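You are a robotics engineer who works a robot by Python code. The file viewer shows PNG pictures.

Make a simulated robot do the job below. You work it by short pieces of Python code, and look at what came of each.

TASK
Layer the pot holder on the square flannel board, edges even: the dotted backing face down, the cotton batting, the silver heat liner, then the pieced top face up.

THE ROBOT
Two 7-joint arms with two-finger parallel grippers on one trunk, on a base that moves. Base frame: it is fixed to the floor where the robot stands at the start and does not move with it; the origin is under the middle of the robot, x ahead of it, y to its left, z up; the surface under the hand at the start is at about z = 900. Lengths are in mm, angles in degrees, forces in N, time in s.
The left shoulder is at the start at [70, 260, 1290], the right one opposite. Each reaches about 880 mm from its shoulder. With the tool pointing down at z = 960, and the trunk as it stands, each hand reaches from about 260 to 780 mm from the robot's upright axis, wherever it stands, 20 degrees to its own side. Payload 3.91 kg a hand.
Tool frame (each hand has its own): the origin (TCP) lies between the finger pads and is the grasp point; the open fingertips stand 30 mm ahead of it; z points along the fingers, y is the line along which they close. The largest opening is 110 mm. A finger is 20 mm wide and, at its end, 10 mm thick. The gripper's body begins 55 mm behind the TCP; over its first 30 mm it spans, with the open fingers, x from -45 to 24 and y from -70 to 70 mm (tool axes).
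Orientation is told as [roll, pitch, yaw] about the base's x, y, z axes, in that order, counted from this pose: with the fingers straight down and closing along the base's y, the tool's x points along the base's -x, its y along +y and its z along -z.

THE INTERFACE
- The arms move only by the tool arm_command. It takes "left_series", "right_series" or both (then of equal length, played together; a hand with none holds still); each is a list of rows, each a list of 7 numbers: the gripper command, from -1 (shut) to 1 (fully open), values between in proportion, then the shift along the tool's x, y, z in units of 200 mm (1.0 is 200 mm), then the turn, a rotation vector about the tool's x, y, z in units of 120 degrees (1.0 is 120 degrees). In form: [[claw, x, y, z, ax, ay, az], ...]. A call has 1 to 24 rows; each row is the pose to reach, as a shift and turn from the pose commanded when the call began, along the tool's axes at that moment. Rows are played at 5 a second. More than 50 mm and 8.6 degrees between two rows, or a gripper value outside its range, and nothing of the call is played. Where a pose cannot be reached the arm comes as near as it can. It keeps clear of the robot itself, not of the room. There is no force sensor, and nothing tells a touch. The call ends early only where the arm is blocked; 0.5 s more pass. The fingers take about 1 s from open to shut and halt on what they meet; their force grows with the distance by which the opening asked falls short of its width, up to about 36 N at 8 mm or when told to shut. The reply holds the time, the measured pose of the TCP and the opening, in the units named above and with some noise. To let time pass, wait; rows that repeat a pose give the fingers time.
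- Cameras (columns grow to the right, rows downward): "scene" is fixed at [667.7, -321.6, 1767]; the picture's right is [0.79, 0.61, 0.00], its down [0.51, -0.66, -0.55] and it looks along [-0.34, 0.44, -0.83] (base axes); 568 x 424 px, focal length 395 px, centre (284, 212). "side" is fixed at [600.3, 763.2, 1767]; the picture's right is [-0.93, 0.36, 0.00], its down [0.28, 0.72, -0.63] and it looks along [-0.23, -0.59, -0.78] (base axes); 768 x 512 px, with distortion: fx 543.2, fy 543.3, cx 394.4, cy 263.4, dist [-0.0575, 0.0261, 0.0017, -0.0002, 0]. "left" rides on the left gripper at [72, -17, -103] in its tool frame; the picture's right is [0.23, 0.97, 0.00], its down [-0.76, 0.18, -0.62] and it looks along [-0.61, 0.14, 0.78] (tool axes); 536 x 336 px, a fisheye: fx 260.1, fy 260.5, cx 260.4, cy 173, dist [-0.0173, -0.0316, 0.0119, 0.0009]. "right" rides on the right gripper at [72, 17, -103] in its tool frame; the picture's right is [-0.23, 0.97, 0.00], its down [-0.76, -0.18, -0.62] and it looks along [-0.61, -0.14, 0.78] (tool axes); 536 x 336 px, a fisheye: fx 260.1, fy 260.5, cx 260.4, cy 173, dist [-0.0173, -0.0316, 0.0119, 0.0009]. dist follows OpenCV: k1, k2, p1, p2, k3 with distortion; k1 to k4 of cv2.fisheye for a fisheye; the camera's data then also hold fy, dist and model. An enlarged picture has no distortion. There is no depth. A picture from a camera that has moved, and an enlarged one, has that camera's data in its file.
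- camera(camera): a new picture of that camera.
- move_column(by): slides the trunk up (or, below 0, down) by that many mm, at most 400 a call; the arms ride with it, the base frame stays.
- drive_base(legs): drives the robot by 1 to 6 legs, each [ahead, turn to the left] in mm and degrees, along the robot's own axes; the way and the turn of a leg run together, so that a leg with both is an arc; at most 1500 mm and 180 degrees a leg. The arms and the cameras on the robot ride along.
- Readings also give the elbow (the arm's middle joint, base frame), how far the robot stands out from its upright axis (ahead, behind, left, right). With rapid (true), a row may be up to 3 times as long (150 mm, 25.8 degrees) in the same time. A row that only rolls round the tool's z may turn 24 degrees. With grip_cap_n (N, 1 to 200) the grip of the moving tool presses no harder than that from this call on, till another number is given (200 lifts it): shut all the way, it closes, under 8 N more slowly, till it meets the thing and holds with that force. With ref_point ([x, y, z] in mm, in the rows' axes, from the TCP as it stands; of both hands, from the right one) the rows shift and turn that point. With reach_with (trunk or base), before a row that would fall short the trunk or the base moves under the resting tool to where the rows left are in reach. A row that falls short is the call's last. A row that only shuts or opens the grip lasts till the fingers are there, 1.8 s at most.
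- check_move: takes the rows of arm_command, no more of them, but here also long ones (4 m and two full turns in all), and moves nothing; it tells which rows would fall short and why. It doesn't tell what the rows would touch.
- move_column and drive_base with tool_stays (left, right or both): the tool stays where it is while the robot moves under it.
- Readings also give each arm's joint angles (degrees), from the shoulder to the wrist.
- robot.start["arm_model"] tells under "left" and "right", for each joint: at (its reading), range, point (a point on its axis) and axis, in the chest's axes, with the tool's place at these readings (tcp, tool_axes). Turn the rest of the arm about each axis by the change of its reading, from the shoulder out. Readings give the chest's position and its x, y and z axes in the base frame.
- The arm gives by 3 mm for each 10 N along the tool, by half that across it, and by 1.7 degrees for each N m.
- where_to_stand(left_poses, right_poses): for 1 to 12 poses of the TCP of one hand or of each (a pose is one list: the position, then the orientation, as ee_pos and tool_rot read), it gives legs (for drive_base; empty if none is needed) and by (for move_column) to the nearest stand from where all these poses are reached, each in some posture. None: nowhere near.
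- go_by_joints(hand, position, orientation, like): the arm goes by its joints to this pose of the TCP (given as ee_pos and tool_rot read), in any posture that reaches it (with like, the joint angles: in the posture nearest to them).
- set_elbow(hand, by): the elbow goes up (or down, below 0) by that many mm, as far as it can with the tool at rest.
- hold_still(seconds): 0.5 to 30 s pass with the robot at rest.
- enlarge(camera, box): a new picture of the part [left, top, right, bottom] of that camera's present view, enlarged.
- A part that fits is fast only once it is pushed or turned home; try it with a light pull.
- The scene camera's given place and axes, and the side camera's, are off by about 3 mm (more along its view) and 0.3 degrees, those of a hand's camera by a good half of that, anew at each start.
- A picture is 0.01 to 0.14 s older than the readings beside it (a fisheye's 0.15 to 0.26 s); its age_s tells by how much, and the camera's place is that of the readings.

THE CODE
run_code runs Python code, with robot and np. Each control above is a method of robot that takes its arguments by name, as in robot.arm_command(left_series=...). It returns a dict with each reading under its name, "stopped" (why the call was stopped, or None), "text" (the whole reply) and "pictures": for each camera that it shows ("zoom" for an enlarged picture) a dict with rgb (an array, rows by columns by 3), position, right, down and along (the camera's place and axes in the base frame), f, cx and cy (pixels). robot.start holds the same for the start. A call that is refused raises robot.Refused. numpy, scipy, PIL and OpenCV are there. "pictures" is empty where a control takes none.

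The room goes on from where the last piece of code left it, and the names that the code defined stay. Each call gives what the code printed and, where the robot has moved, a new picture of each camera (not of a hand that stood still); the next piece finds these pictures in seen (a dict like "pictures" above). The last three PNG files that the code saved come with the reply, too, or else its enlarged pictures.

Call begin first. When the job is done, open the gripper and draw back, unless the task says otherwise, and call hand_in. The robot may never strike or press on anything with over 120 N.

Request:
begin()

```text
The code runs in /workdir/runs/start0.
time_s: 0.0
left_ee_pos: [472.6, 439.2, 1212.7]
left_tool_rot: [0.1, -0.1, 0.0]
left_grip_width: 109.9
left_joint angles: [-27.1, 141.3, 19.4, 105.9, -57.8, 36.9, 138.4]
left_elbow: [233.9, 487.9, 1547.1]
right_ee_pos: [313.0, -47.7, 1247.7]
right_tool_rot: [0.0, -0.1, -0.1]
right_grip_width: 110.0
right_joint angles: [125.7, 9.0, -77.5, 128.9, -78.5, 38.0, -142.0]
right_elbow: [372.8, -287.2, 1516.9]
trunk travel left (down, up): [-800.0, 140.0]
robot x, y, heading: [-3.2, 0.1, -0.1]
stands out: [527.0, 284.0, 571.0, 365.0]
chest position: [-0.3, -0.4, 1289.8]
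chest axes: [[1.0, 0.0, -0.0001], [0.0, 1.0, -0.0002], [0.0001, 0.0002, 1.0]]
at 0 s; pictures: scene, right, left, side
```

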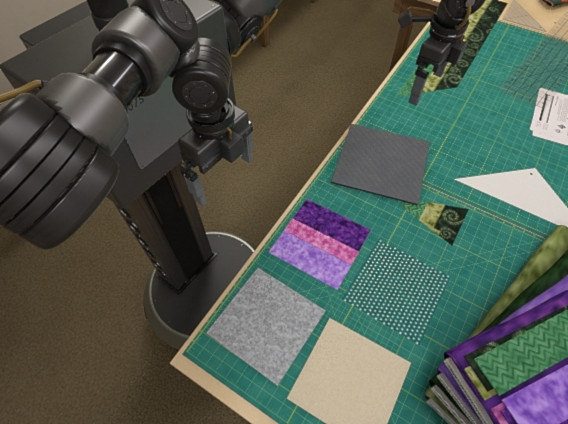

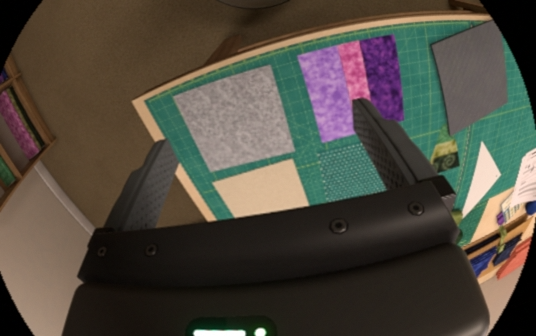

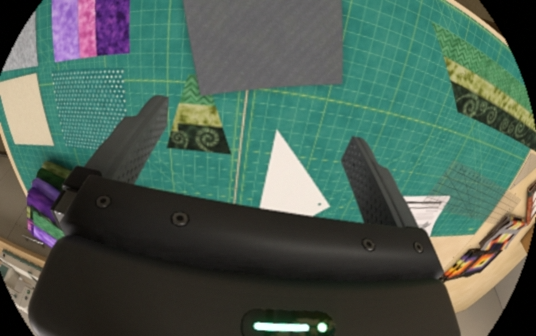

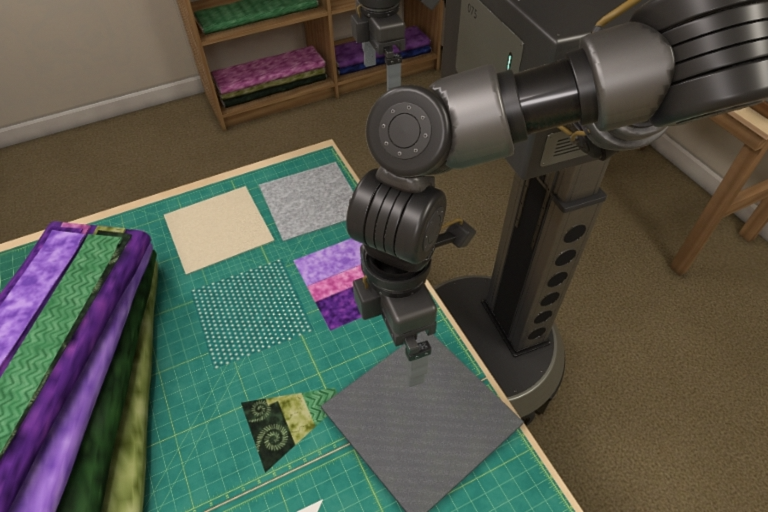

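```python
print(robot.start.keys())
print(robot.start['arm_model'])
for k,v in robot.start['pictures'].items():
    print(k,{a:b for a,b in v.items() if a!='rgb'})
r=robot.enlarge(camera='scene',box=[190,170,470,424])
r=robot.enlarge(camera='scene',box=[310,100,450,220])
r=robot.enlarge(camera='side',box=[150,140,400,380])
```

```text
dict_keys(['stopped', 'text', 'time_s', 'left_ee_pos', 'left_tool_rot', 'left_grip_width', 'left_joint angles', 'left_elbow', 'right_ee_pos', 'right_tool_rot', 'right_grip_width', 'right_joint angles', 'right_elbow', 'trunk travel left (down, up)', 'robot x, y, heading', 'stands out', 'chest position', 'chest axes', 'pictures', 'arm_model'])
{'left': {'at': [-27.12, 141.28, 19.37, 105.88, -57.79, 36.93, 138.39], 'range': [[-66.0, 170.0], [-23.0, 147.0], [-147.0, 147.0], [2.0, 144.0], [-84.0, 84.0], [-115.0, 115.0], [-172.0, 172.0]], 'point': [[69.8, 187.6, 0.1], [69.8, 259.9, 0.1], [110.2, 330.9, 79.0], [233.3, 488.6, 255.3], [437.8, 407.6, 175.1], [472.7, 438.5, 113.1], [472.7, 438.5, 58.1]], 'axis': [[0.0, -1.0, -0.0002], [0.8901, 0.0001, -0.4558], [-0.3556, -0.6254, -0.6945], [0.0262, 0.7361, -0.6763], [-0.5977, -0.5308, -0.6009], [-0.664, 0.7477, 0.0], [-0.0001, 0.0, 1.0]], 'slides': [False, False, False, False, False, False, False], 'tcp': [472.7, 438.5, -76.9], 'tool_axes': [[-1.0, 0.0001, -0.0001], [0.0001, 1.0, 0.0], [0.0001, 0.0, -1.0]]}, 'right': {'at': [125.73, 8.98, -77.47, 128.91, -78.54, 37.96, -142.0], 'range': [[-66.0, 170.0], [-23.0, 147.0], [-147.0, 147.0], [2.0, 144.0], [-84.0, 84.0], [-115.0, 115.0], [-172.0, 172.0]], 'point': [[69.8, -188.0, 0.1], [69.8, -260.4, 0.0], [160.8, -278.1, 65.5], [373.1, -289.5, 226.6], [275.0, -77.7, 209.5], [312.6, -48.3, 148.4], [312.6, -48.2, 93.4]], 'axis': [[0.0, -1.0, -0.0002], [0.5841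, 0.0001, -0.8117], [0.8017, -0.1561, 0.5769], [-0.5977, -0.2144, 0.7725], [0.6219, 0.4841, 0.6155], [-0.6146, 0.7888, 0.0006], [-0.0001, 0.0008, -1.0]], 'slides': [False, False, False, False, False, False, False], 'tcp': [312.6, -48.1, -41.6], 'tool_axes': [[-1.0, 0.0013, 0.0001], [0.0013, 1.0, 0.0008], [-0.0001, 0.0008, -1.0]]}}
scene {'position': array([ 667.7, -321.6, 1767. ]), 'right': array([0.7926, 0.6097, 0.    ]), 'down': array([ 0.5078, -0.6602, -0.5534]), 'along': array([-0.3374,  0.4387, -0.8329]), 'f': 395.0, 'cx': 284.0, 'cy': 212.0, 'age_s': 0.048}
right {'position': array([ 240.7,  -29.9, 1351. ]), 'right': array([2.287e-01, 9.735e-01, 8.000e-04]), 'down': array([ 0.7605, -0.1792,  0.6241]), 'along': array([ 0.6077, -0.1421, -0.7813]), 'f': 260.1, 'cx': 260.4, 'cy': 173.0, 'fy': 260.5, 'dist': array([-0.0173, -0.0316,  0.0119,  0.0009]), 'model': 'fisheye', 'age_s': 0.205}
left {'position': array([ 400.3,  421.9, 1315.6]), 'right': array([-2.278e-01,  9.737e-01, -6.000e-04]), 'down': array([0.7614, 0.1786, 0.6233]), 'along': array([ 0.6069,  0.1415, -0.782 ]), 'f': 260.1, 'cx': 260.4, 'cy': 173.0, 'fy': 260.5, 'dist': array([-0.0173, -0.0316,  0.0119,  0.0009]), 'model': 'fisheye', 'age_s': 0.201}
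side {'position': array([ 600.3,  763.2, 1767. ]), 'right': array([-0.9335,  0.3586,  0.    ]), 'down': array([ 0.2779,  0.7235, -0.6319]), 'along': array([-0.2266, -0.5899, -0.7751]), 'f': 543.2, 'cx': 394.4, 'cy': 263.4, 'fy': 543.3, 'dist': array([-0.0575,  0.0261,  0.0017, -0.0002,  0.    ]), 'model': 'radial', 'age_s': 0.021}
at 0 s; pictures: 002_zoom.png, 003_zoom.png, 004_zoom.png
```

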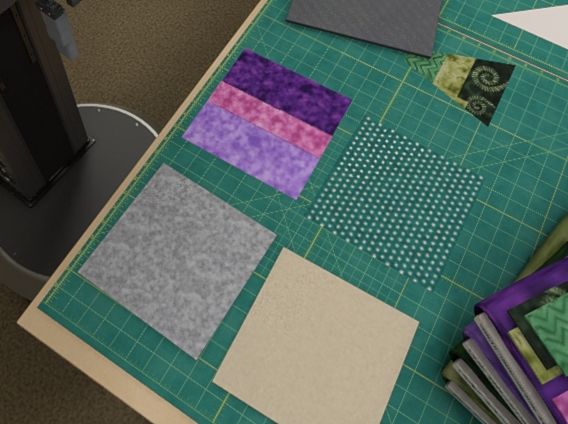

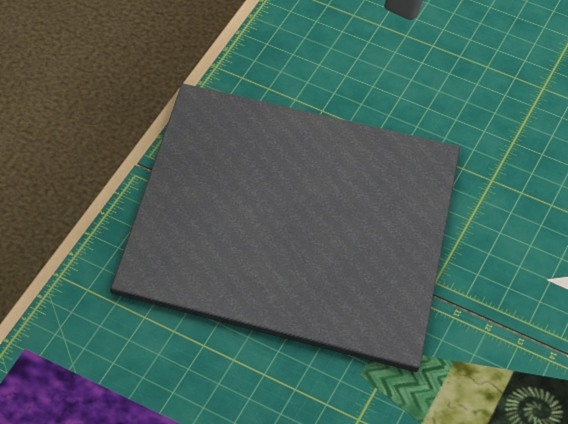

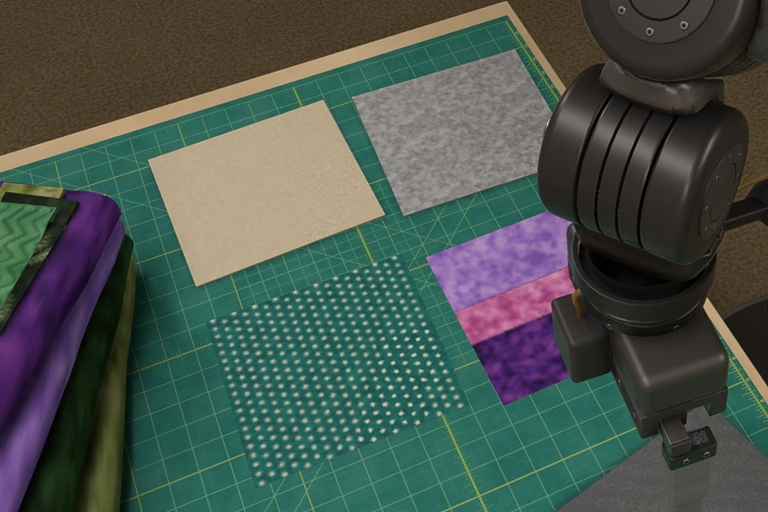

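```python
import cv2
from PIL import Image
Z={}
Z['b']=robot.enlarge(camera='scene',box=[330,230,470,350])['pictures']['zoom']
Z['t']=robot.enlarge(camera='scene',box=[255,190,385,300])['pictures']['zoom']
Z['b2']=robot.enlarge(camera='side',box=[180,250,330,380])['pictures']['zoom']
for k,v in Z.items(): print(k,{a:b for a,b in v.items() if a!='rgb'}, v['rgb'].shape)
```

```text
b {'position': array([ 667.7, -321.6, 1767. ]), 'right': array([0.7926, 0.6097, 0.    ]), 'down': array([ 0.5078, -0.6602, -0.5534]), 'along': array([-0.3374,  0.4387, -0.8329]), 'f': 1395.5, 'cx': -125.9, 'cy': -63.6, 'age_s': 0.048} (424, 568, 3)
t {'position': array([ 667.7, -321.6, 1767. ]), 'right': array([0.7926, 0.6097, 0.    ]), 'down': array([ 0.5078, -0.6602, -0.5534]), 'along': array([-0.3374,  0.4387, -0.8329]), 'f': 1522.4, 'cx': 145.2, 'cy': 84.8, 'age_s': 0.048} (424, 568, 3)
b2 {'position': array([ 600.3,  763.2, 1767. ]), 'right': array([-0.9335,  0.3586,  0.    ]), 'down': array([ 0.2779,  0.7235, -0.6319]), 'along': array([-0.2266, -0.5899, -0.7751]), 'f': 2120.6, 'cx': 932.3, 'cy': 53.2, 'age_s': 0.021} (512, 768, 3)
at 0 s; pictures: 005_zoom.png, 006_zoom.png, 007_zoom.png
```

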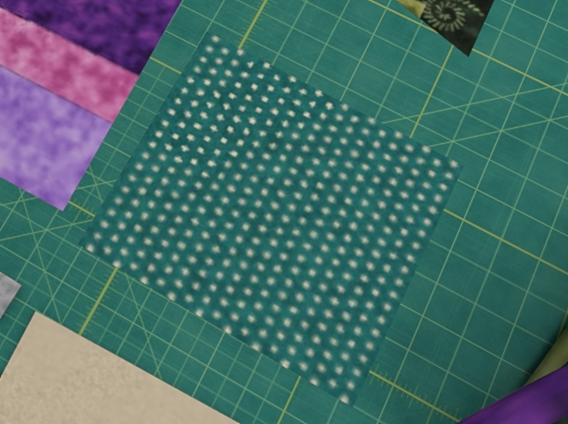

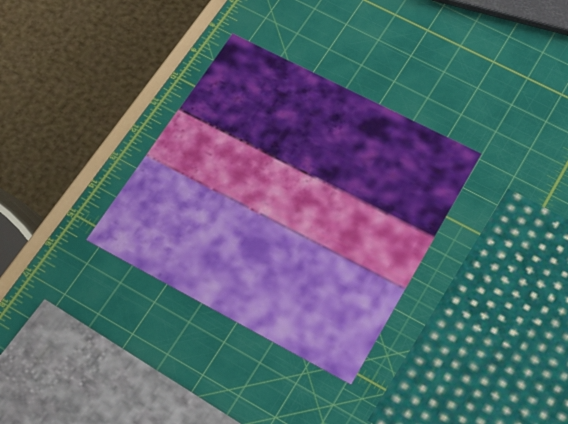

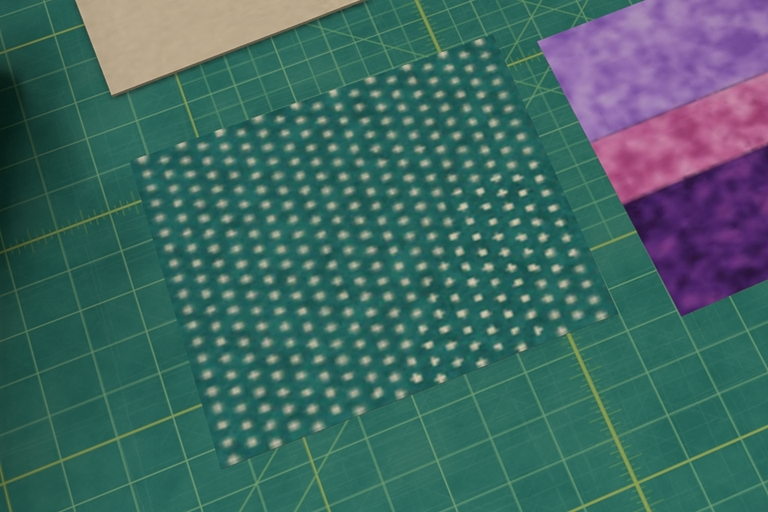

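```python
from scipy.spatial.transform import Rotation as Rot
def proj(c,P):
    P=np.asarray(P,float); d=P-np.asarray(c['position'])
    X=d@c['right'];Y=d@c['down'];Zz=d@c['along']
    f=c['f'];fy=c.get('fy',f); m=c.get('model')
    if m=='fisheye':
        r=np.hypot(X,Y);th=np.arctan2(r,Zz);k=c['dist']
        td=th*(1+k[0]*th**2+k[1]*th**4+k[2]*th**6+k[3]*th**8)
        s=td/np.maximum(r,1e-9); x=X*s;y=Y*s
    else:
        x=X/Zz;y=Y/Zz
        if m=='radial':
            k1,k2,p1,p2,k3=c['dist'];r2=x*x+y*y;q=1+k1*r2+k2*r2**2+k3*r2**3
            x,y=x*q+2*p1*x*y+p2*(r2+2*x*x),y*q+p1*(r2+2*y*y)+2*p2*x*y
    return np.stack([f*x+c['cx'],fy*y+c['cy']],-1)
def ray(c,uv):
    u,v=uv;f=c['f'];fy=c.get('fy',f);m=c.get('model')
    x=(u-c['cx'])/f;y=(v-c['cy'])/fy
    if m=='fisheye':
        td=np.hypot(x,y);th=td;k=c['dist']
        for _ in range(30): th=td/(1+k[0]*th**2+k[1]*th**4+k[2]*th**6+k[3]*th**8)
        d=np.array([x/max(td,1e-9)*np.sin(th),y/max(td,1e-9)*np.sin(th),np.cos(th)])
    else:
        if m=='radial':
            x,y=cv2.undistortPoints(np.array([[[x,y]]],float),np.eye(3),np.array(c['dist']))[0,0]
        d=np.array([x,y,1.])
    w=d[0]*c['right']+d[1]*c['down']+d[2]*c['along']
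    return w/np.linalg.norm(w)
def hit(c,uv,z=900):
    d=ray(c,uv);p=np.asarray(c['position']);return p+d*(z-p[2])/d[2]
def tri(obs):
    A=np.zeros((3,3));b=np.zeros(3)
    for c,uv in obs:
        d=ray(c,uv);M=np.eye(3)-np.outer(d,d);A+=M;b+=M@c['position']
    P=np.linalg.solve(A,b)
    return P,[np.round(proj(c,P)-uv,1) for c,uv in obs]
def ortho(c,x0,x1,y0,y1,z=900,s=2,grid=50,name=None):
    # picture up = +x, left = +y
    xs=x1-np.arange(int((x1-x0)*s))/s; ys=y1-np.arange(int((y1-y0)*s))/s
    Yg,Xg=np.meshgrid(ys,xs)
    uv=proj(c,np.stack([Xg,Yg,np.full_like(Xg,z)],-1)).astype(np.float32)
    im=cv2.remap(np.ascontiguousarray(c['rgb']),uv[...,0],uv[...,1],cv2.INTER_CUBIC)
    if grid:
        for x in range(int(np.ceil(x0/grid))*grid,int(x1),grid):
            r=int(round((x1-x)*s));cv2.line(im,(0,r),(14,r),(255,255,0),1);cv2.putText(im,str(x),(16,r+4),0,0.4,(255,255,0),1)
            for y in range(int(np.ceil(y0/grid))*grid,int(y1),grid):
                cv2.drawMarker(im,(int(round((y1-y)*s)),r),(255,60,60),0,7,1)
        for y in range(int(np.ceil(y0/grid))*grid,int(y1),grid):
            q=int(round((y1-y)*s));cv2.line(im,(q,0),(q,10),(255,255,0),1);cv2.putText(im,str(y),(q-12,22),0,0.4,(255,255,0),1)
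    if name: Image.fromarray(im).save(name)
    return im
S0=robot.start['pictures']
ortho(S0['scene'],200,850,-400,550,s=1.2,name='o1.png')
ortho(S0['side'],200,850,-400,550,s=1.2,name='o2.png')
print(tri([(Z['t'],(352,384)),(Z['b2'],(538,42))]))
print(tri([(Z['t'],(482,154)),(Z['b2'],(682,316))]))
print(tri([(Z['b'],(34,311)),(Z['b2'],(375,-3))]))
for uv in [(212,33),(463,166),(351,405),(81,244)]: print(hit(Z['b'],uv))
for uv in [(618,315),(222,467),(131,160),(493,35)]: print(hit(Z['b2'],uv))
for uv in [(232,33),(482,154),(352,384),(87,239)]: print(hit(Z['t'],uv))
```

```text
(array([544.95141014,  33.51223519, 913.39496566]), [array([-6.9, -4.8]), array([-8.8,  3.7])])
(array([523.65827065, 220.27645922, 911.88196429]), [array([-7.2, -4.7]), array([-10.7,   4.8])])
(array([592.54837116, -31.92779935, 913.49267351]), [array([29.3, 18.1]), array([ 36.9, -15.1])])
[557.90061135 216.41816535 900.        ]
[743.35486904 229.56676353 900.        ]
[756.19348013  40.41480495 900.        ]
[569.67908972  26.67053604 900.        ]
[545.48689325 200.45651182 900.        ]
[735.7010727 214.2494442 900.       ]
[750.86553713  22.94196614 900.        ]
[560.19539211   8.0340197  900.        ]
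[338.0898727  206.56993621 900.        ]
[527.27961196 227.64153387 900.        ]
[548.06628009  39.10826016 900.        ]
[359.2434976   18.31508047 900.        ]
at 0 s; pictures: o1.png, o2.png
```

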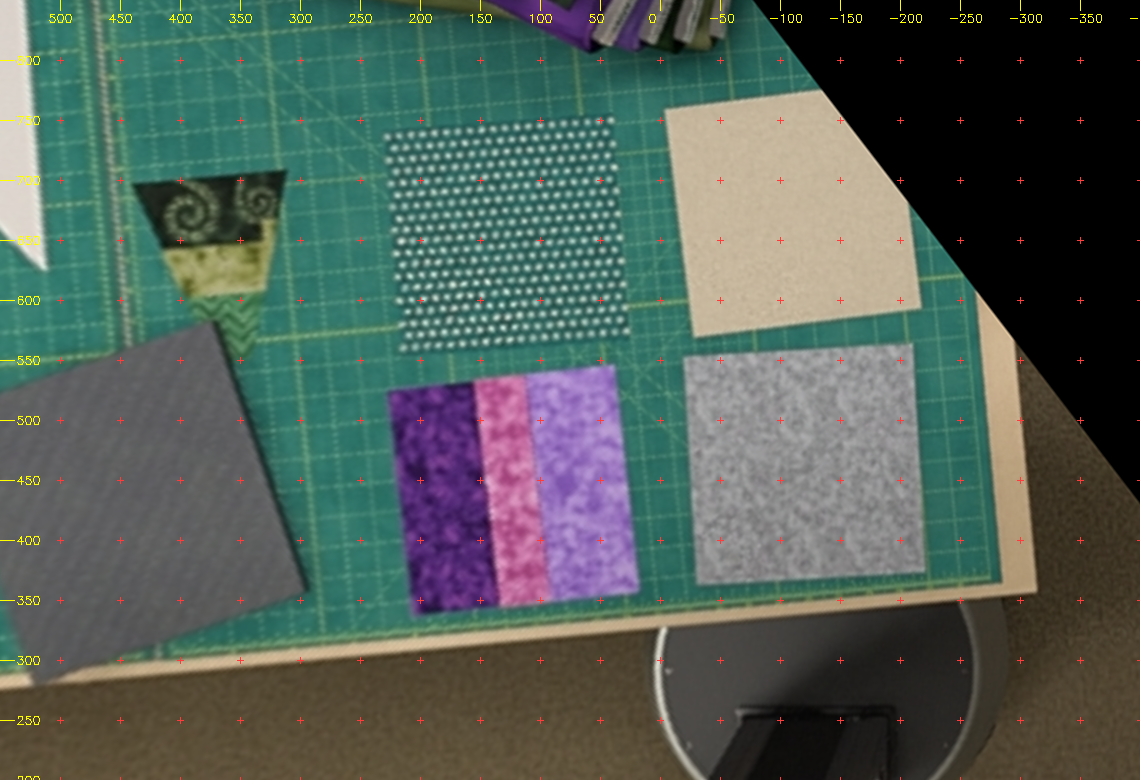

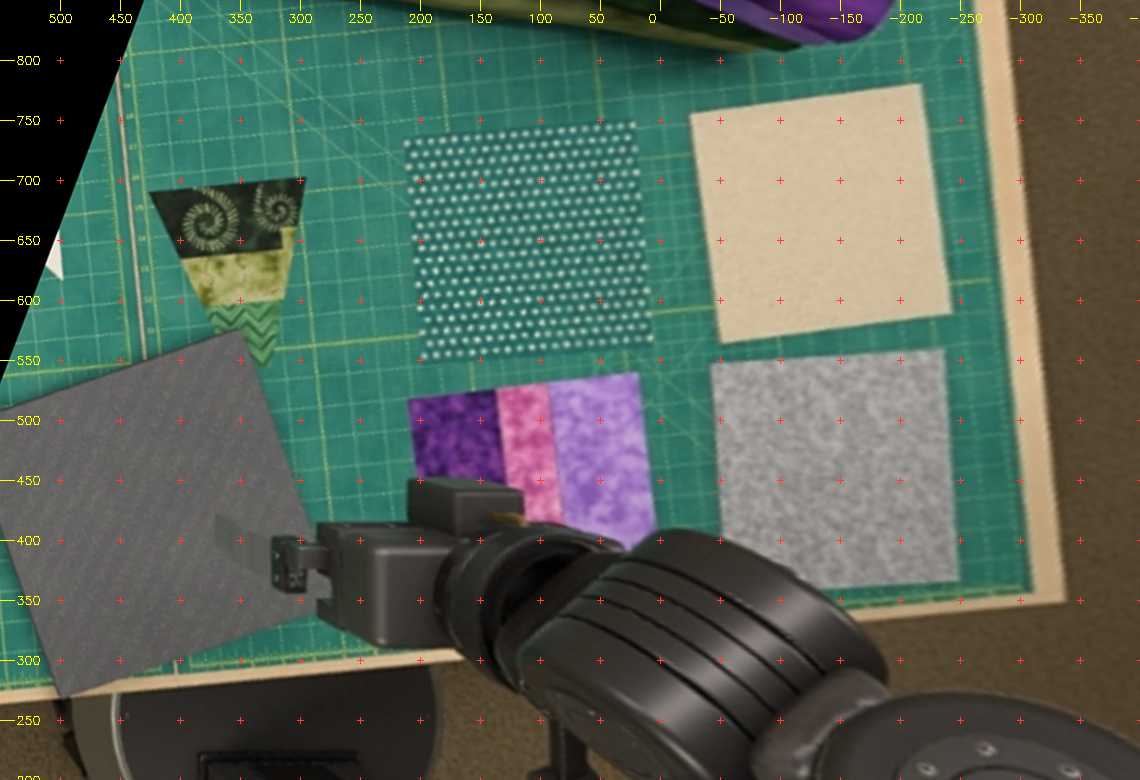

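```python
R0=np.diag([-1.,1,-1])
def RR(rpy): return Rot.from_euler('xyz',rpy,degrees=True).as_matrix()@R0
def RPY(R): return Rot.from_matrix(R@R0.T).as_euler('xyz',degrees=True)
CMD={};GR={'left':1.,'right':1.};LAST=robot.start
def sync(r=None,hands=('left','right')):
    r=r or LAST
    for h in hands: CMD[h]=(np.array(r[h+'_ee_pos'],float),RR(r[h+'_tool_rot']))
sync(robot.start)
def gw(w): return float(np.clip(w/55.-1,-1,1))
def row(h,p,R,g):
    p0,Rc=CMD[h]
    return [float(g)]+list(Rc.T@(np.array(p)-p0)/200)+list(Rot.from_matrix(Rc.T@R).as_rotvec(degrees=True)/120)
def interp(a,b,n):
    (p0,Ra),(p1,Rb)=a,b; rv=Rot.from_matrix(Ra.T@Rb).as_rotvec()
    return [(p0+(p1-p0)*t,Ra@Rot.from_rotvec(rv*t).as_matrix()) for t in np.arange(1,n+1)/n]
def nsteps(a,b,step,ang=7.5):
    return max(1,int(np.ceil(max(np.linalg.norm(a[0]-b[0])/step,np.degrees(Rot.from_matrix(a[1].T@b[1]).magnitude())/ang))))
def show(r,hands=('left','right')):
    for h in hands: print(h,r[h+'_ee_pos'],r[h+'_tool_rot'],'w',r[h+'_grip_width'],'cmd',np.round(CMD[h][0],1),'J',r[h+'_joint angles'])
    if r['stopped']: print('STOPPED',r['stopped'])
def play(tr,quiet=False,**kw):
    # tr: {hand:[(p,R,g),...]}
    global LAST
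    n=len(next(iter(tr.values())))
    for i in range(0,n,24):
        a={h+'_series':[row(h,*q) for q in t[i:i+24]] for h,t in tr.items()}
        r=robot.arm_command(**a,**kw);LAST=r
        for h,t in tr.items():
            q=t[i:i+24][-1];CMD[h]=(np.array(q[0],float),q[1]);GR[h]=q[2]
        if r['stopped']:
            print(r['text']);sync(r,tr.keys());show(r,tr.keys());raise RuntimeError('stopped')
    if not quiet: show(r,tr.keys())
    return r
def asR(o,h):
    if o is None: return CMD[h][1]
    o=np.array(o,float)
    return o if o.shape==(3,3) else RR(o)
def go(h,p=None,o=None,g=None,step=40,ang=7.5,n=None,**kw):
    b=(CMD[h][0] if p is None else np.array(p,float),asR(o,h)); g=GR[h] if g is None else g
    n=n or nsteps(CMD[h],b,step,ang)
    return play({h:[(p_,R_,g) for p_,R_ in interp(CMD[h],b,n)]},**kw)
def go2(pl,ol,pr,orr,gl=None,gr=None,step=40,ang=7.5,n=None,**kw):
    B={'left':(CMD['left'][0] if pl is None else np.array(pl,float),asR(ol,'left')),'right':(CMD['right'][0] if pr is None else np.array(pr,float),asR(orr,'right'))}
    G={'left':GR['left'] if gl is None else gl,'right':GR['right'] if gr is None else gr}
    n=n or max(nsteps(CMD[h],B[h],step,ang) for h in B)
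    return play({h:[(p_,R_,G[h]) for p_,R_ in interp(CMD[h],B[h],n)] for h in B},**kw)
def chk(h,poses):
    r=robot.check_move(**{h+'_series':[row(h,p,asR(o,h),GR[h]) for p,o in poses]});print(r['text'])
def cam(c): return robot.camera(camera=c)['pictures'][c]
def zoom(c,box): return robot.enlarge(camera=c,box=[int(round(b)) for b in box])['pictures']['zoom']
chk('left',[([520,300,1100],[0,0,0]),([600,200,1000],[0,0,0]),([740,220,935],[0,0,0])])
chk('right',[([500,-100,1100],[0,0,0]),([600,-130,935],[0,0,0]),([750,-130,935],[0,0,0])])
print(robot.where_to_stand(left_poses=[[740,220,935,0,0,0],[350,500,935,0,0,0]],right_poses=[[740,40,935,0,0,0],[380,340,935,0,0,0]]))
```

```text
left hand would fall short: row 2, 3 (row 2: joint 1, 2 at its end (1 is at the shoulder); short by 123.0 mm and 0.0 degrees; another posture of the arm reaches the last pose; with reach_with the robot looks for a place from which the rows are in reach)
right hand would fall short: row 2, 3 (row 2: joint 3, 7 at its end (1 is at the shoulder); short by 136.0 mm and 0.0 degrees; the last pose is in reach with the trunk moved by -150.0 mm; with reach_with the robot looks for a place from which the rows are in reach)
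{'stopped': None, 'text': 'legs: None\nby: None', 'legs': None, 'by': None, 'pictures': {}}
at 0 s; pictures: scene, side
```

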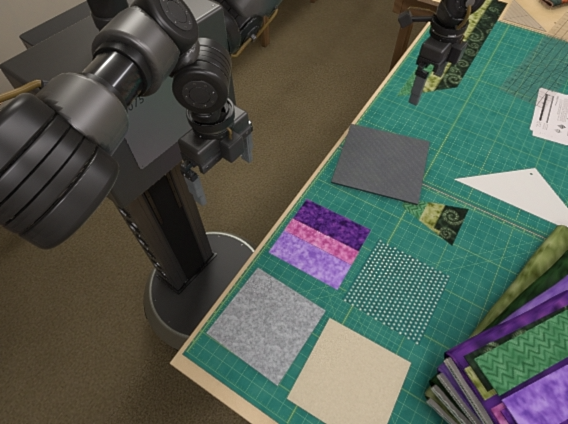

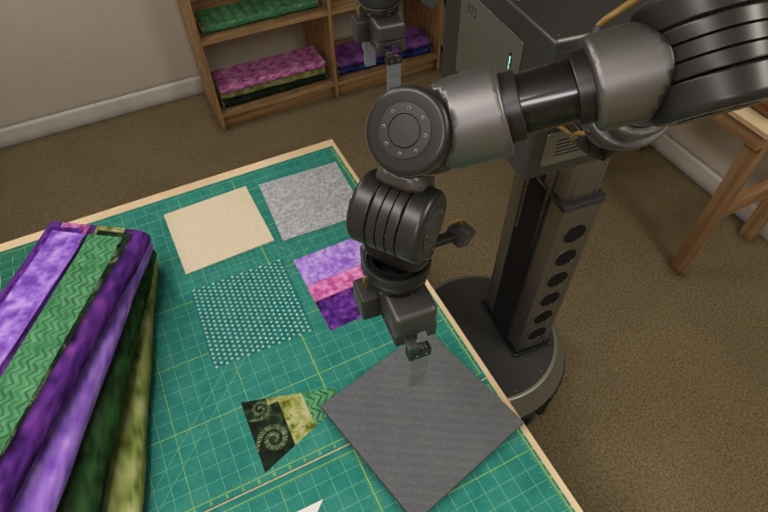

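```python
from scipy.optimize import least_squares
AM=robot.start['arm_model']
def rod(a,t):
    K=np.array([[0,-a[2],a[1]],[a[2],0,-a[0]],[-a[1],a[0],0]]);return np.eye(3)+np.sin(t)*K+(1-np.cos(t))*K@K
_M={h:dict(at=np.array(AM[h]['at']),pt=np.array(AM[h]['point']),ax=np.array([np.array(a)/np.linalg.norm(a) for a in AM[h]['axis']]),rg=np.array(AM[h]['range']),tcp=np.array(AM[h]['tcp']),T=np.array(AM[h]['tool_axes']).T) for h in ('left','right')}
def fk(h,q,full=False):
    m=_M[h];R=np.eye(3);t=np.zeros(3);P=[];A=[]
    for i in range(7):
        P.append(R@m['pt'][i]+t);A.append(R@m['ax'][i])
        Ri=rod(m['ax'][i],np.radians(q[i]-m['at'][i]));ti=m['pt'][i]-Ri@m['pt'][i]
        t=R@ti+t;R=R@Ri
    if full: return R@m['tcp']+t,R@m['T'],np.array(P),np.array(A)
    return R@m['tcp']+t,R@m['T']
def logR(R):
    v=np.array([R[2,1]-R[1,2],R[0,2]-R[2,0],R[1,0]-R[0,1]])/2;s=np.linalg.norm(v);c=(np.trace(R)-1)/2
    return v*(np.arctan2(s,c)/s) if s>1e-9 else v
def ik(h,p,R,q0,chest=(0,0,1290),hd=0,it=60,center=0.15):
    Rh=rod([0,0,1],np.radians(hd));p=Rh.T@(np.array(p,float)-np.array(chest));R=Rh.T@R
    rg=_M[h]['rg'];q=np.array(q0,float);mid=rg.mean(1);hw=(rg[:,1]-rg[:,0])/2
    for k in range(it):
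        pp,Rr,P,A=fk(h,q,True)
        e=np.r_[p-pp,200*logR(R@Rr.T)]
        J=np.vstack([np.cross(A,pp-P).T,200*A.T])
        Jp=J.T@np.linalg.inv(J@J.T+100*np.eye(6))
        dq=np.degrees(Jp@e)
        if k<it-8:
            u=(q-mid)/hw; dq+=(np.eye(7)-Jp@J)@(-center*60*u**5)
        mx=np.abs(dq).max()
        if mx>20: dq*=20/mx
        q=np.clip(q+dq,rg[:,0],rg[:,1])
    pp,Rr=fk(h,q)
    err=np.linalg.norm(np.r_[p-pp,200*logR(R@Rr.T)])
    return q,err,np.minimum(q-rg[:,0],rg[:,1]-q).min()
def ikall(h,p,R,n=14,**kw):
    rg=_M[h]['rg'];rs=np.random.RandomState(0);out=[]
    for i in range(n):
        q,e,m=ik(h,p,R,rg[:,0]+(rg[:,1]-rg[:,0])*(0.1+0.8*rs.rand(7)),**kw)
        if e<1 and not any(np.abs(q-o[0]).max()<15 for o in out): out.append((q,m))
    return sorted(out,key=lambda o:-o[1])
import time
t=time.time()
for h,p in [('left',[600,200,935]),('left',[430,440,945]),('right',[600,-130,935]),('right',[450,200,935])]:
    for q,m in ikall(h,p,RR([0,0,0]),n=8): print(h,p,np.round(q),round(m),np.round(fk(h,q,True)[2][3]+[0,0,1290]))
print(time.time()-t)
print(fk('left',_M['left']['at'],True)[2])
```

```text
left [430, 440, 945] [102.  -5. 125. 112.  54.  -1. 167.] 5 [ 445.  251. 1350.]
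1.5150282382965088
[[6.980e+01 1.876e+02 1.000e-01]
 [6.980e+01 2.599e+02 1.000e-01]
 [1.102e+02 3.309e+02 7.900e+01]
 [2.333e+02 4.886e+02 2.553e+02]
 [4.378e+02 4.076e+02 1.751e+02]
 [4.727e+02 4.385e+02 1.131e+02]
 [4.727e+02 4.385e+02 5.810e+01]]
at 0 s; pictures: none, as the robot has not moved
```

```python
t=time.time()
for cz in (1290,1150,1050):
  for h,p in [('left',[600,200,935]),('left',[430,440,945]),('right',[600,-130,935]),('right',[450,200,935])]:
    for yaw in (0,90,-90):
        s=ikall(h,p,RR([0,0,yaw]),n=8,chest=(0,0,cz))
        print(cz,h,p,yaw,[(list(np.round(q).astype(int).tolist()),round(m)) for q,m in s[:2]])
print(time.time()-t)
```

```text
1290 left [600, 200, 935] 0 []
1290 left [600, 200, 935] 90 [([92, 18, -116, 74, -66, 9, -122], 18)]
1290 left [600, 200, 935] -90 [([90, 18, -111, 73, -70, 6, 56], 14)]
1290 left [430, 440, 945] 0 [([102, -5, 125, 112, 54, -1, 167], 5)]
1290 left [430, 440, 945] 90 [([97, -8, 118, 111, 62, -3, -101], 15), ([92, 64, -110, 110, -72, -6, -134], 12)]
1290 left [430, 440, 945] -90 [([97, -8, 119, 111, 62, -3, 79], 15), ([91, 64, -108, 110, -73, -6, 45], 11)]
1290 right [600, -130, 935] 0 []
1290 right [600, -130, 935] 90 [([90, 9, -112, 69, -70, 8, 60], 14)]
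1290 right [600, -130, 935] -90 [([91, 9, -115, 69, -67, 10, -118], 17)]
1290 right [450, 200, 935] 0 []
1290 right [450, 200, 935] 90 []
1290 right [450, 200, 935] -90 []
1150 left [600, 200, 935] 0 []
1150 left [600, 200, 935] 90 [([110, 18, -121, 82, -68, 23, -117], 16)]
1150 left [600, 200, 935] -90 [([110, 18, -119, 81, -70, 22, 62], 14)]
1150 left [430, 440, 945] 0 [([120, -8, 119, 118, 55, 16, 163], 9)]
1150 left [430, 440, 945] 90 [([117, -10, 114, 118, 61, 15, -107], 13), ([123, 63, -123, 117, -81, 11, -129], 3)]
1150 left [430, 440, 945] -90 [([-38, 131, 20, 119, -53, 16, 54], 16), ([118, -10, 115, 118, 60, 15, 73], 13)]
1150 right [600, -130, 935] 0 []
1150 right [600, -130, 935] 90 [([109, 9, -118, 77, -69, 24, 68], 15)]
1150 right [600, -130, 935] -90 [([110, 9, -120, 78, -68, 25, -112], 16)]
1150 right [450, 200, 935] 0 []
1150 right [450, 200, 935] 90 []
1150 right [450, 200, 935] -90 []
1050 left [600, 200, 935] 0 []
1050 left [600, 200, 935] 90 [([123, 15, -126, 80, -70, 35, -119], 14)]
1050 left [600, 200, 935] -90 [([122, 16, -124, 79, -72, 34, 60], 12)]
1050 left [430, 440, 945] 0 [([133, -10, 116, 116, 55, 31, 164], 8)]
1050 left [430, 440, 945] 90 [([130, -12, 111, 116, 62, 30, -105], 11), ([142, 57, -131, 114, -84, 25, -131], 0)]
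1050 left [430, 440, 945] -90 [([-25, 134, 21, 116, -61, 30, 52], 13), ([130, -11, 112, 116, 61, 30, 75], 12)]
1050 right [600, -130, 935] 0 []
1050 right [600, -130, 935] 90 [([121, 7, -123, 76, -70, 37, 66], 14)]
1050 right [600, -130, 935] -90 [([122, 7, -125, 76, -68, 38, -113], 16)]
1050 right [450, 200, 935] 0 []
1050 right [450, 200, 935] 90 []
1050 right [450, 200, 935] -90 []
12.960511684417725
at 0 s; pictures: none, as the robot has not moved
```

```python
t=time.time()
for cz in (1290,1170):
  print('chest',cz,'left arm; columns y=',list(range(600,-201,-100)))
  for x in (750,700,650,600,500,400,300):
    s=''
    for y in range(600,-201,-100):
        q,e,m=ik('left',[x,y,935],RR([0,0,180]),[100,20,-116,80,-66,10,0],chest=(0,0,cz),it=40)
        s+='%4d'%m if e<1 else '   -'
    print(x,s)
print(time.time()-t)
```

```text
chest 1290 left arm; columns y= [600, 500, 400, 300, 200, 100, 0, -100, -200]
750    -   -   -   -   -   -   -   -   -
700    -   -   -   5   2   -   -   -   -
650    -  10  13  14  14  14   -   -   -
600    9  13  14  15  15  15  11   -   -
500   13  13  14  15  16  17  16   4   -
400   11  11  12  13  16  17  17   5   -
300   13  11   5   -   0   8  12   0   -
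chest 1170 left arm; columns y= [600, 500, 400, 300, 200, 100, 0, -100, -200]
750    -   -   -   -   -   -   -   -   -
700    -   -   -   8   7   -   -   -   -
650    -   9   9  11  12  13   3   -   -
600    6   7   9  12  14  15  13   -   -
500    3   5   8  12  15  17  18   5   -
400    -   -   5  10  11  18  20   6   -
300    -   -   -   -   -   -  13   2   -
3.925527334213257
at 0 s; pictures: none, as the robot has not moved
```

```python
def gbj(h,p,o,like=None):
    global LAST
    kw={} if like is None else {'like':[float(a) for a in like]}
    r=robot.go_by_joints(hand=h,position=[float(a) for a in p],orientation=[float(a) for a in o],**kw);LAST=r
    if r['stopped']: sync(r,[h])
    else: CMD[h]=(np.array(p,float),RR(o))
    show(r,[h]);return r
def chest(): return dict(chest=LAST['chest position'],hd=LAST['robot x, y, heading'][2])
q,e,m=ik('left',[520,330,1120],RR([0,0,-90]),[100,20,-116,80,-66,10,50],**chest());print(q,e,m)
r=gbj('left',[520,330,1120],[0,0,-90],q);print(r['text'])
```

```text
[ 120.77464023   40.38119114 -121.71318194  103.71159317  -74.13125432
   19.79442612   59.7334892 ] 1.32138433391729e-13 9.868745679101437
left [520.4, 330.0, 1120.9] [0.1, 0.1, -89.8] w 109.9 cmd [ 520.  330. 1120.] J [121.3, 40.0, -122.7, 104.1, -73.2, 19.9, 60.3]
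time_s: 5.5
left_ee_pos: [520.4, 330.0, 1120.9]
left_tool_rot: [0.1, 0.1, -89.8]
left_grip_width: 109.9
left_joint angles: [121.3, 40.0, -122.7, 104.1, -73.2, 19.9, 60.3]
left_elbow: [343.8, 482.5, 1432.7]
right_ee_pos: [313.0, -47.6, 1247.8]
right_tool_rot: [0.0, -0.1, -0.1]
right_grip_width: 110.0
right_joint angles: [125.7, 9.0, -77.5, 129.0, -78.5, 37.9, -141.9]
right_elbow: [375.4, -290.1, 1515.3]
trunk travel left (down, up): [-800.0, 140.0]
robot x, y, heading: [-3.2, 0.1, -0.1]
stands out: [590.0, 284.0, 565.0, 365.0]
chest position: [0.9, 0.5, 1289.8]
chest axes: [[1.0, 0.0, -0.0001], [0.0, 1.0, -0.0002], [0.0001, 0.0002, 1.0]]
at 6 s; pictures: scene, left, side
```

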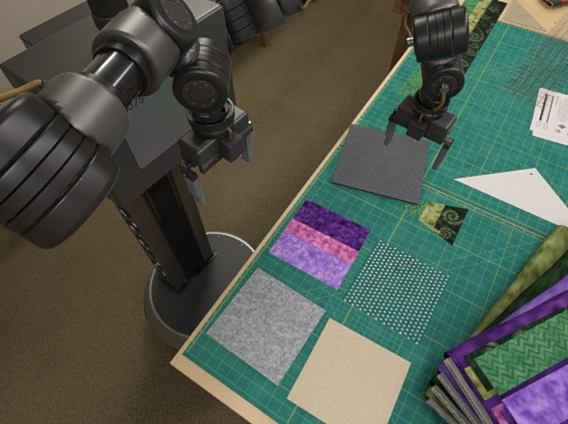

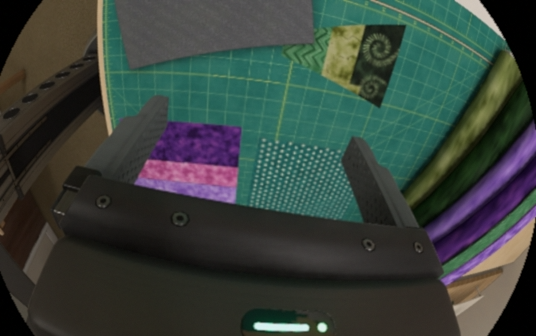

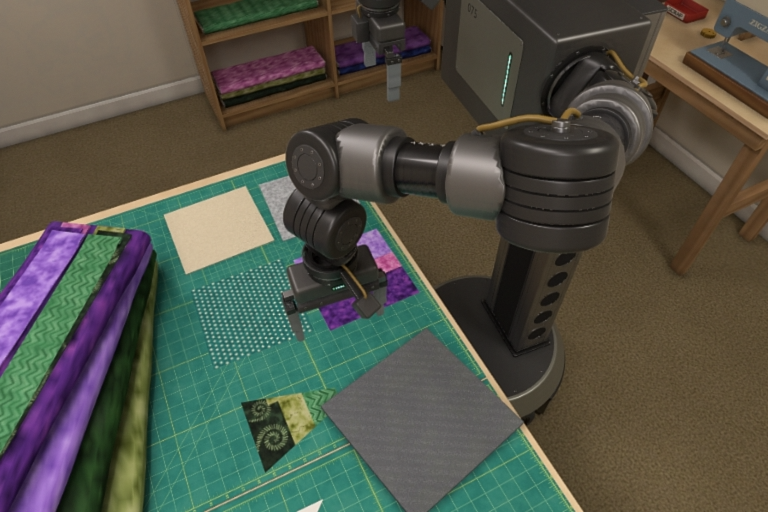

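```python
V={}
def snap(name,c='left'):
    V[name]=cam(c);return V[name]
snap('L1'); V['L1z']=zoom('left',[110,0,420,194])
go('left',[520,260,1060]); snap('L2'); V['L2z']=zoom('left',[110,0,420,194])
go('left',[470,265,960],g=-1)
zs=[]
for z in [945,941,938,936,934,932,930,928]:
    r=go('left',[470,265,z],quiet=True);d=r['left_ee_pos'][2]-z;zs.append(d);print(z,r['left_ee_pos'],round(d,1))
    if d-zs[0]>2.0: break
V['touch_sc']=zoom('scene',[330,170,400,230]);V['touch_si']=zoom('side',[310,300,410,380])
go('left',[470,265,1000])
```

```text
left [519.2, 260.3, 1060.5] [-0.1, 0.0, -89.8] w 109.9 cmd [ 520.  260. 1060.] J [112.0, 32.6, -119.5, 105.8, -68.6, 13.0, 71.1]
left [469.1, 263.8, 957.6] [0.2, -0.1, -89.8] w 2.8 cmd [470. 265. 960.] J [101.8, 34.6, -123.9, 113.5, -61.2, -1.7, 75.8]
945 [469.8, 264.5, 942.7] -2.3
941 [469.4, 264.9, 939.4] -1.6
938 [469.9, 264.2, 936.0] -2.0
936 [469.5, 263.7, 934.2] -1.8
934 [469.8, 263.9, 933.3] -0.7
932 [469.4, 264.6, 931.5] -0.5
930 [469.4, 264.6, 931.5] 1.5
left [469.3, 265.7, 1001.3] [0.3, -0.2, -89.8] w 0.3 cmd [ 470.  265. 1000.] J [106.4, 36.1, -122.1, 116.1, -64.2, 2.2, 77.0]
at 12 s; pictures: scene, left, side, 018_zoom.png, 027_zoom.png, 028_zoom.png
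```

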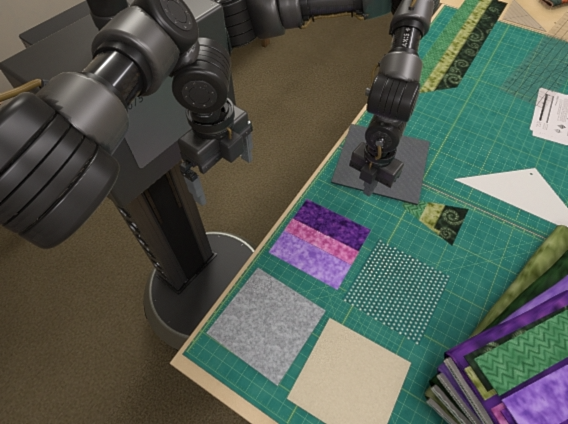

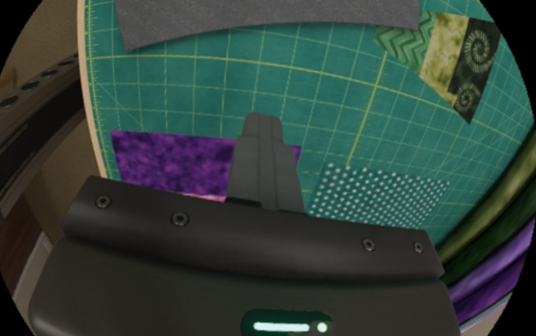

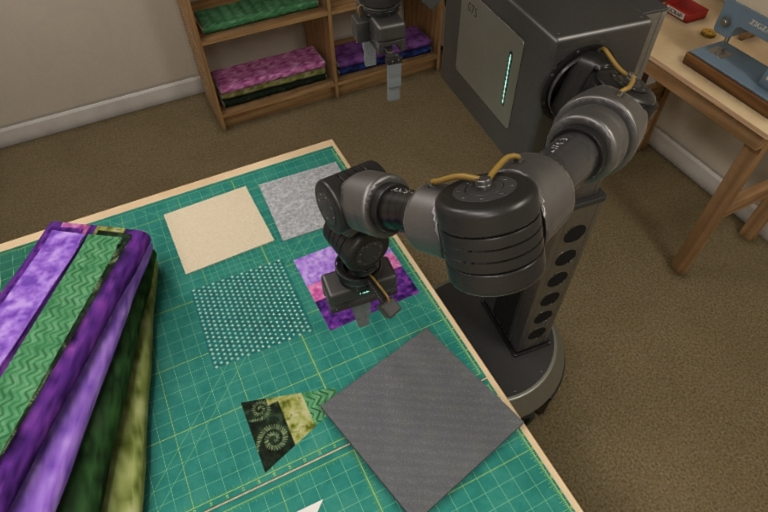

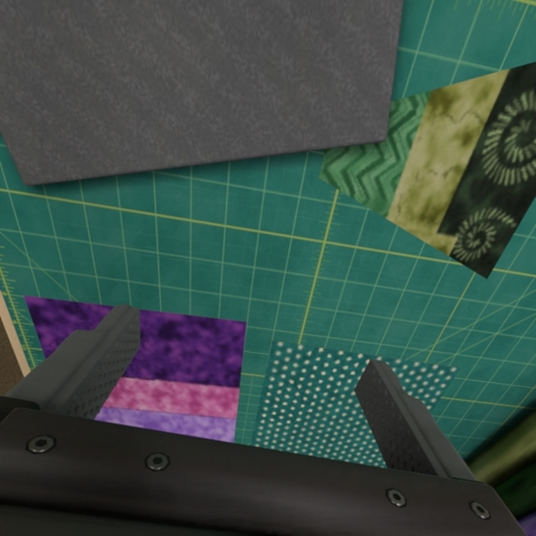

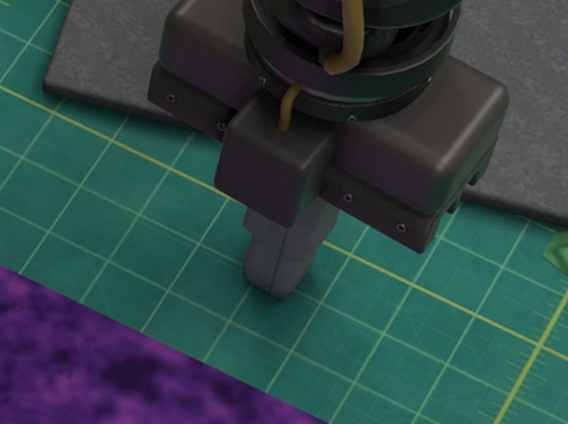

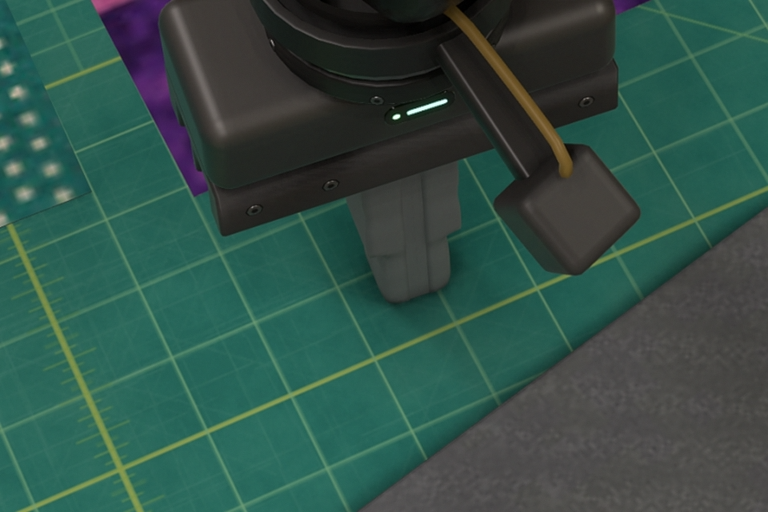

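```python
ZM=901.5
V['sc']=zoom('scene',[255,110,485,350]);V['si']=zoom('side',[180,220,540,512])
ims=[ortho(V[k],320,760,120,460,z=ZM,s=1.4) for k in ('L1z','L2z','sc','si')]
Image.fromarray(np.vstack([np.hstack(ims[:2]),np.hstack(ims[2:])])).save('o1.png')
def feat(im):
    g=im.astype(np.float32).mean(2);return g-cv2.GaussianBlur(g,(0,0),8)
def off(a,b,x,y,z=ZM,hw=35,sr=25,s=3):
    A=feat(ortho(a,x-hw,x+hw,y-hw,y+hw,z,s,0));B=feat(ortho(b,x-hw-sr,x+hw+sr,y-hw-sr,y+hw+sr,z,s,0))
    m=cv2.matchTemplate(B,A,cv2.TM_CCOEFF_NORMED);_,mx,_,(c,r_)=cv2.minMaxLoc(m)
    return np.round([(sr*s-r_)/s,(sr*s-c)/s,mx],2)
for k in ('L1z','sc','si'):
    print(k,[off(V['L2z'],V[k],x,y) for x,y in [(660,350),(560,280),(520,200)]])
```

```text
L1z [array([-2.  ,  4.33,  0.89]), array([-2.  ,  5.  ,  0.92]), array([-2.  ,  6.67,  0.91])]
sc [array([5.67, 5.67, 0.85]), array([6.67, 5.  , 0.86]), array([7.  , 5.67, 0.91])]
si [array([-2.  , -7.33,  0.91]), array([-1.67, -8.  ,  0.95]), array([-1.33, -9.  ,  0.87])]
at 12 s; pictures: o1.png
```

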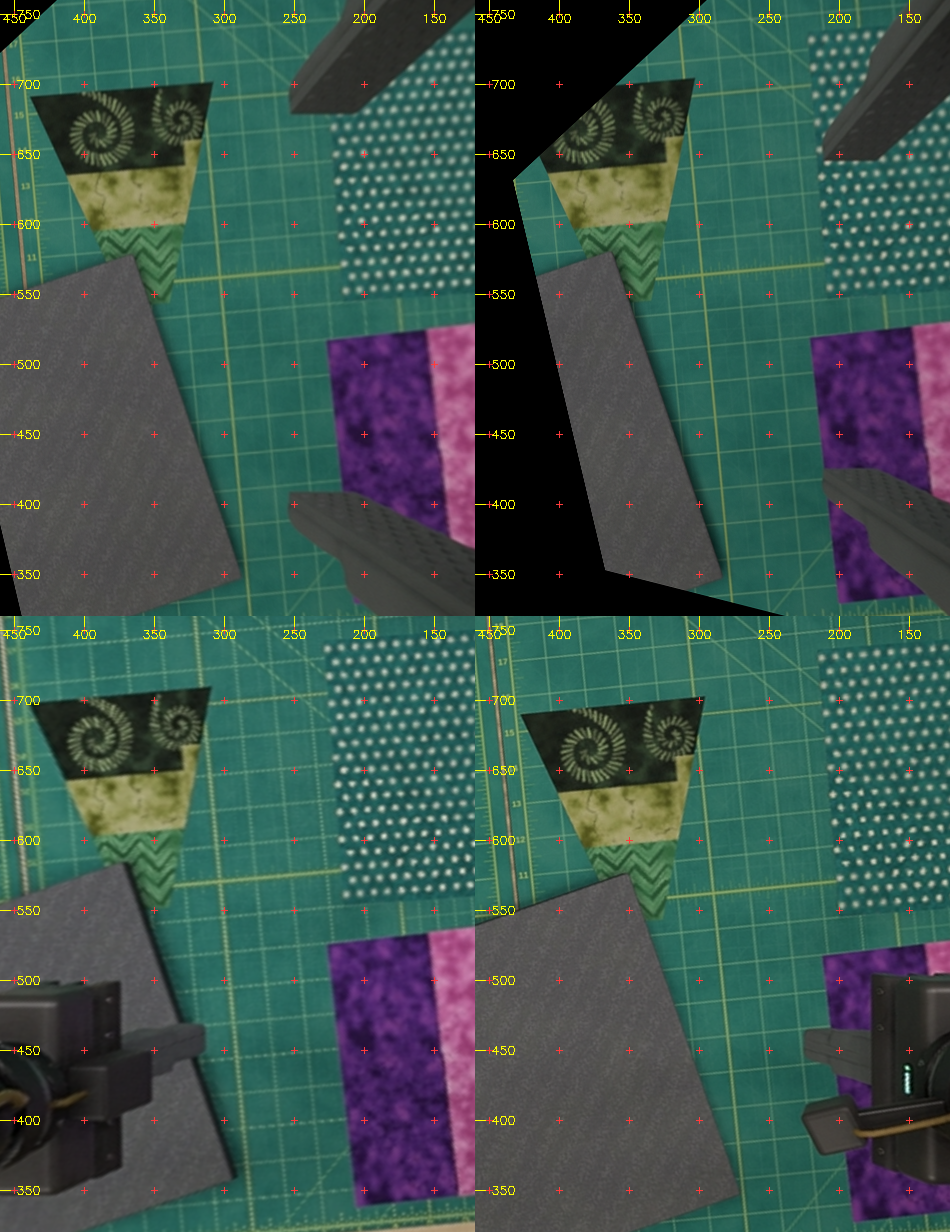

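```python
def draw(c,polys,name=None,sc=1,crop=None,col=(255,0,0)):
    im=cv2.resize(np.ascontiguousarray(c['rgb']),None,fx=sc,fy=sc,interpolation=cv2.INTER_CUBIC)
    for P in polys:
        uv=(proj(c,P)+0.5)*sc-0.5
        cv2.polylines(im,[np.round(uv*16).astype(np.int32)],True,col,1,cv2.LINE_AA,4)
    if crop: im=im[crop[1]*sc:crop[3]*sc,crop[0]*sc:crop[2]*sc]
    if name: Image.fromarray(im).save(name)
    return im
p=np.array([469.4,264.6,931.5]);R=RR([0.2,-0.1,-89.8])
tip=[p+R@np.array(a) for a in [(10,10,30),(10,-10,30),(-10,-10,30),(-10,10,30)]]
a=draw(V['touch_sc'],[tip],sc=4,crop=(200,200,350,340));b=draw(V['touch_si'],[tip],sc=4,crop=(330,200,480,340))
Image.fromarray(np.hstack([a,b])).save('o1.png')
for k in ('L1','L1z','L2','L2z'): print(k,{a:b for a,b in V[k].items() if a!='rgb'})
print([off(V['L2'],V['L2z'],x,y) for x,y in [(660,350),(560,280),(520,200)]])
print([off(V['L1'],V['L1z'],x,y) for x,y in [(660,350),(560,280),(520,200)]])
print([off(V['L2z'],seen['left'],x,y) for x,y in [(660,350),(560,280),(520,200)]])
print([off(V['L2z'],S0['left'],x,y) for x,y in [(660,350),(560,280)]])
```

```text
L1 {'position': array([ 502.5,  402.8, 1223.4]), 'right': array([0.9735, 0.2286, 0.0012]), 'down': array([ 0.1781, -0.7612,  0.6236]), 'along': array([ 0.1435, -0.6068, -0.7818]), 'f': 260.1, 'cx': 260.4, 'cy': 173.0, 'fy': 260.5, 'dist': array([-0.0173, -0.0316,  0.0119,  0.0009]), 'model': 'fisheye', 'age_s': 0.199}
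L1z {'position': array([ 502.5,  402.8, 1223.4]), 'right': array([0.9735, 0.2286, 0.0012]), 'down': array([ 0.1781, -0.7612,  0.6236]), 'along': array([ 0.1435, -0.6068, -0.7818]), 'f': 305.7, 'cx': 256.1, 'cy': 404.8, 'age_s': 0.199}
L2 {'position': array([ 502.1,  332.8, 1164. ]), 'right': array([ 9.731e-01,  2.302e-01, -2.000e-04]), 'down': array([ 0.1802, -0.7619,  0.6221]), 'along': array([ 0.1431, -0.6055, -0.7829]), 'f': 260.1, 'cx': 260.4, 'cy': 173.0, 'fy': 260.5, 'dist': array([-0.0173, -0.0316,  0.0119,  0.0009]), 'model': 'fisheye', 'age_s': 0.197}
L2z {'position': array([ 502.1,  332.8, 1164. ]), 'right': array([ 9.731e-01,  2.302e-01, -2.000e-04]), 'down': array([ 0.1802, -0.7619,  0.6221]), 'along': array([ 0.1431, -0.6055, -0.7829]), 'f': 305.7, 'cx': 256.1, 'cy': 404.8, 'age_s': 0.197}
[array([ 0.33, -0.33,  0.78]), array([ 0.67, -0.33,  0.89]), array([ 0.67, -0.33,  0.89])]
[array([ 0.67, -0.33,  0.81]), array([ 0.67, -0.33,  0.84]), array([ 1.  , -0.67,  0.93])]
[array([0.33, 0.67, 0.81]), array([0.67, 0.67, 0.92]), array([1.  , 1.  , 0.67])]
[array([-3.  , -3.33,  0.63]), array([-2.33, -2.67,  0.62])]
at 12 s; pictures: o1.png
```

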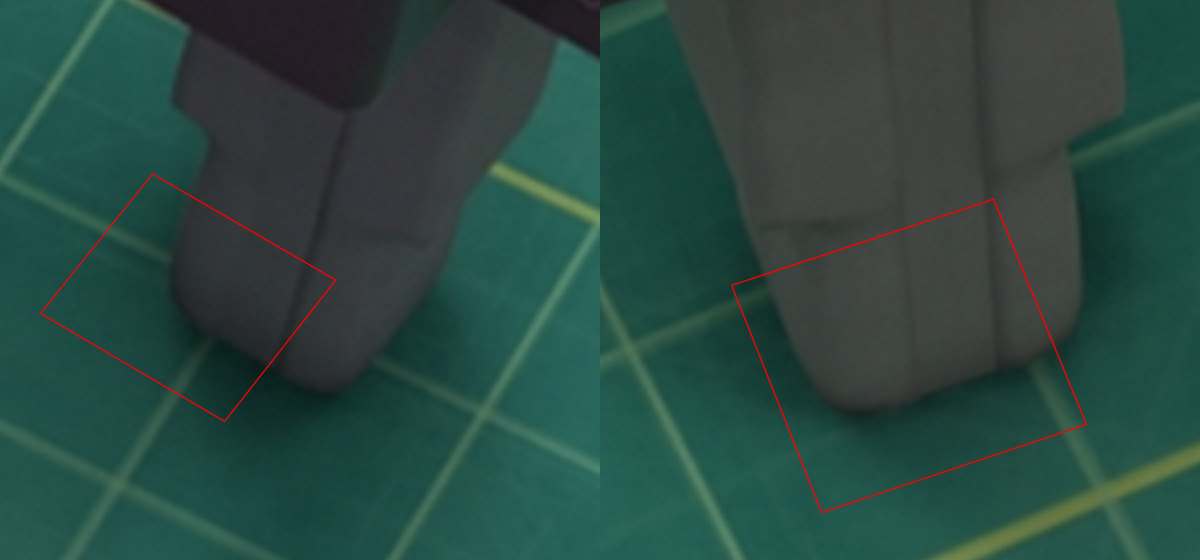

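```python
def still(t=0.6):
    global LAST
    LAST=robot.hold_still(seconds=t);return LAST
def uvec(a): return np.array([np.cos(np.radians(a)),np.sin(np.radians(a)),0])
e=np.array([555,113,0.]);u=uvec(4.1)
pg=e+u*28
go('left',pg+[0,0,1000],[0,0,-85.9],g=gw(40))
still();V['L3']=cam('left')
go('left',pg+[0,0,950]);still();V['L4']=cam('left');V['L4z']=zoom('left',[170,20,370,200])
ortho(V['L4z'],520,640,60,230,z=ZM+0.7,s=4,grid=10,name='o1.png')
```

```text
left [584.1, 112.5, 999.4] [0.2, -0.2, -86.0] w 40.1 cmd [ 582.9  115.  1000. ] J [100.8, 8.5, -118.4, 79.4, -65.2, 15.2, 75.5]
left [582.8, 113.8, 948.4] [0.0, 0.0, -86.0] w 40.1 cmd [582.9 115.  950. ] J [96.0, 7.5, -121.0, 76.3, -61.7, 12.7, 74.3]
at 17 s; pictures: scene, left, side, o1.png
```

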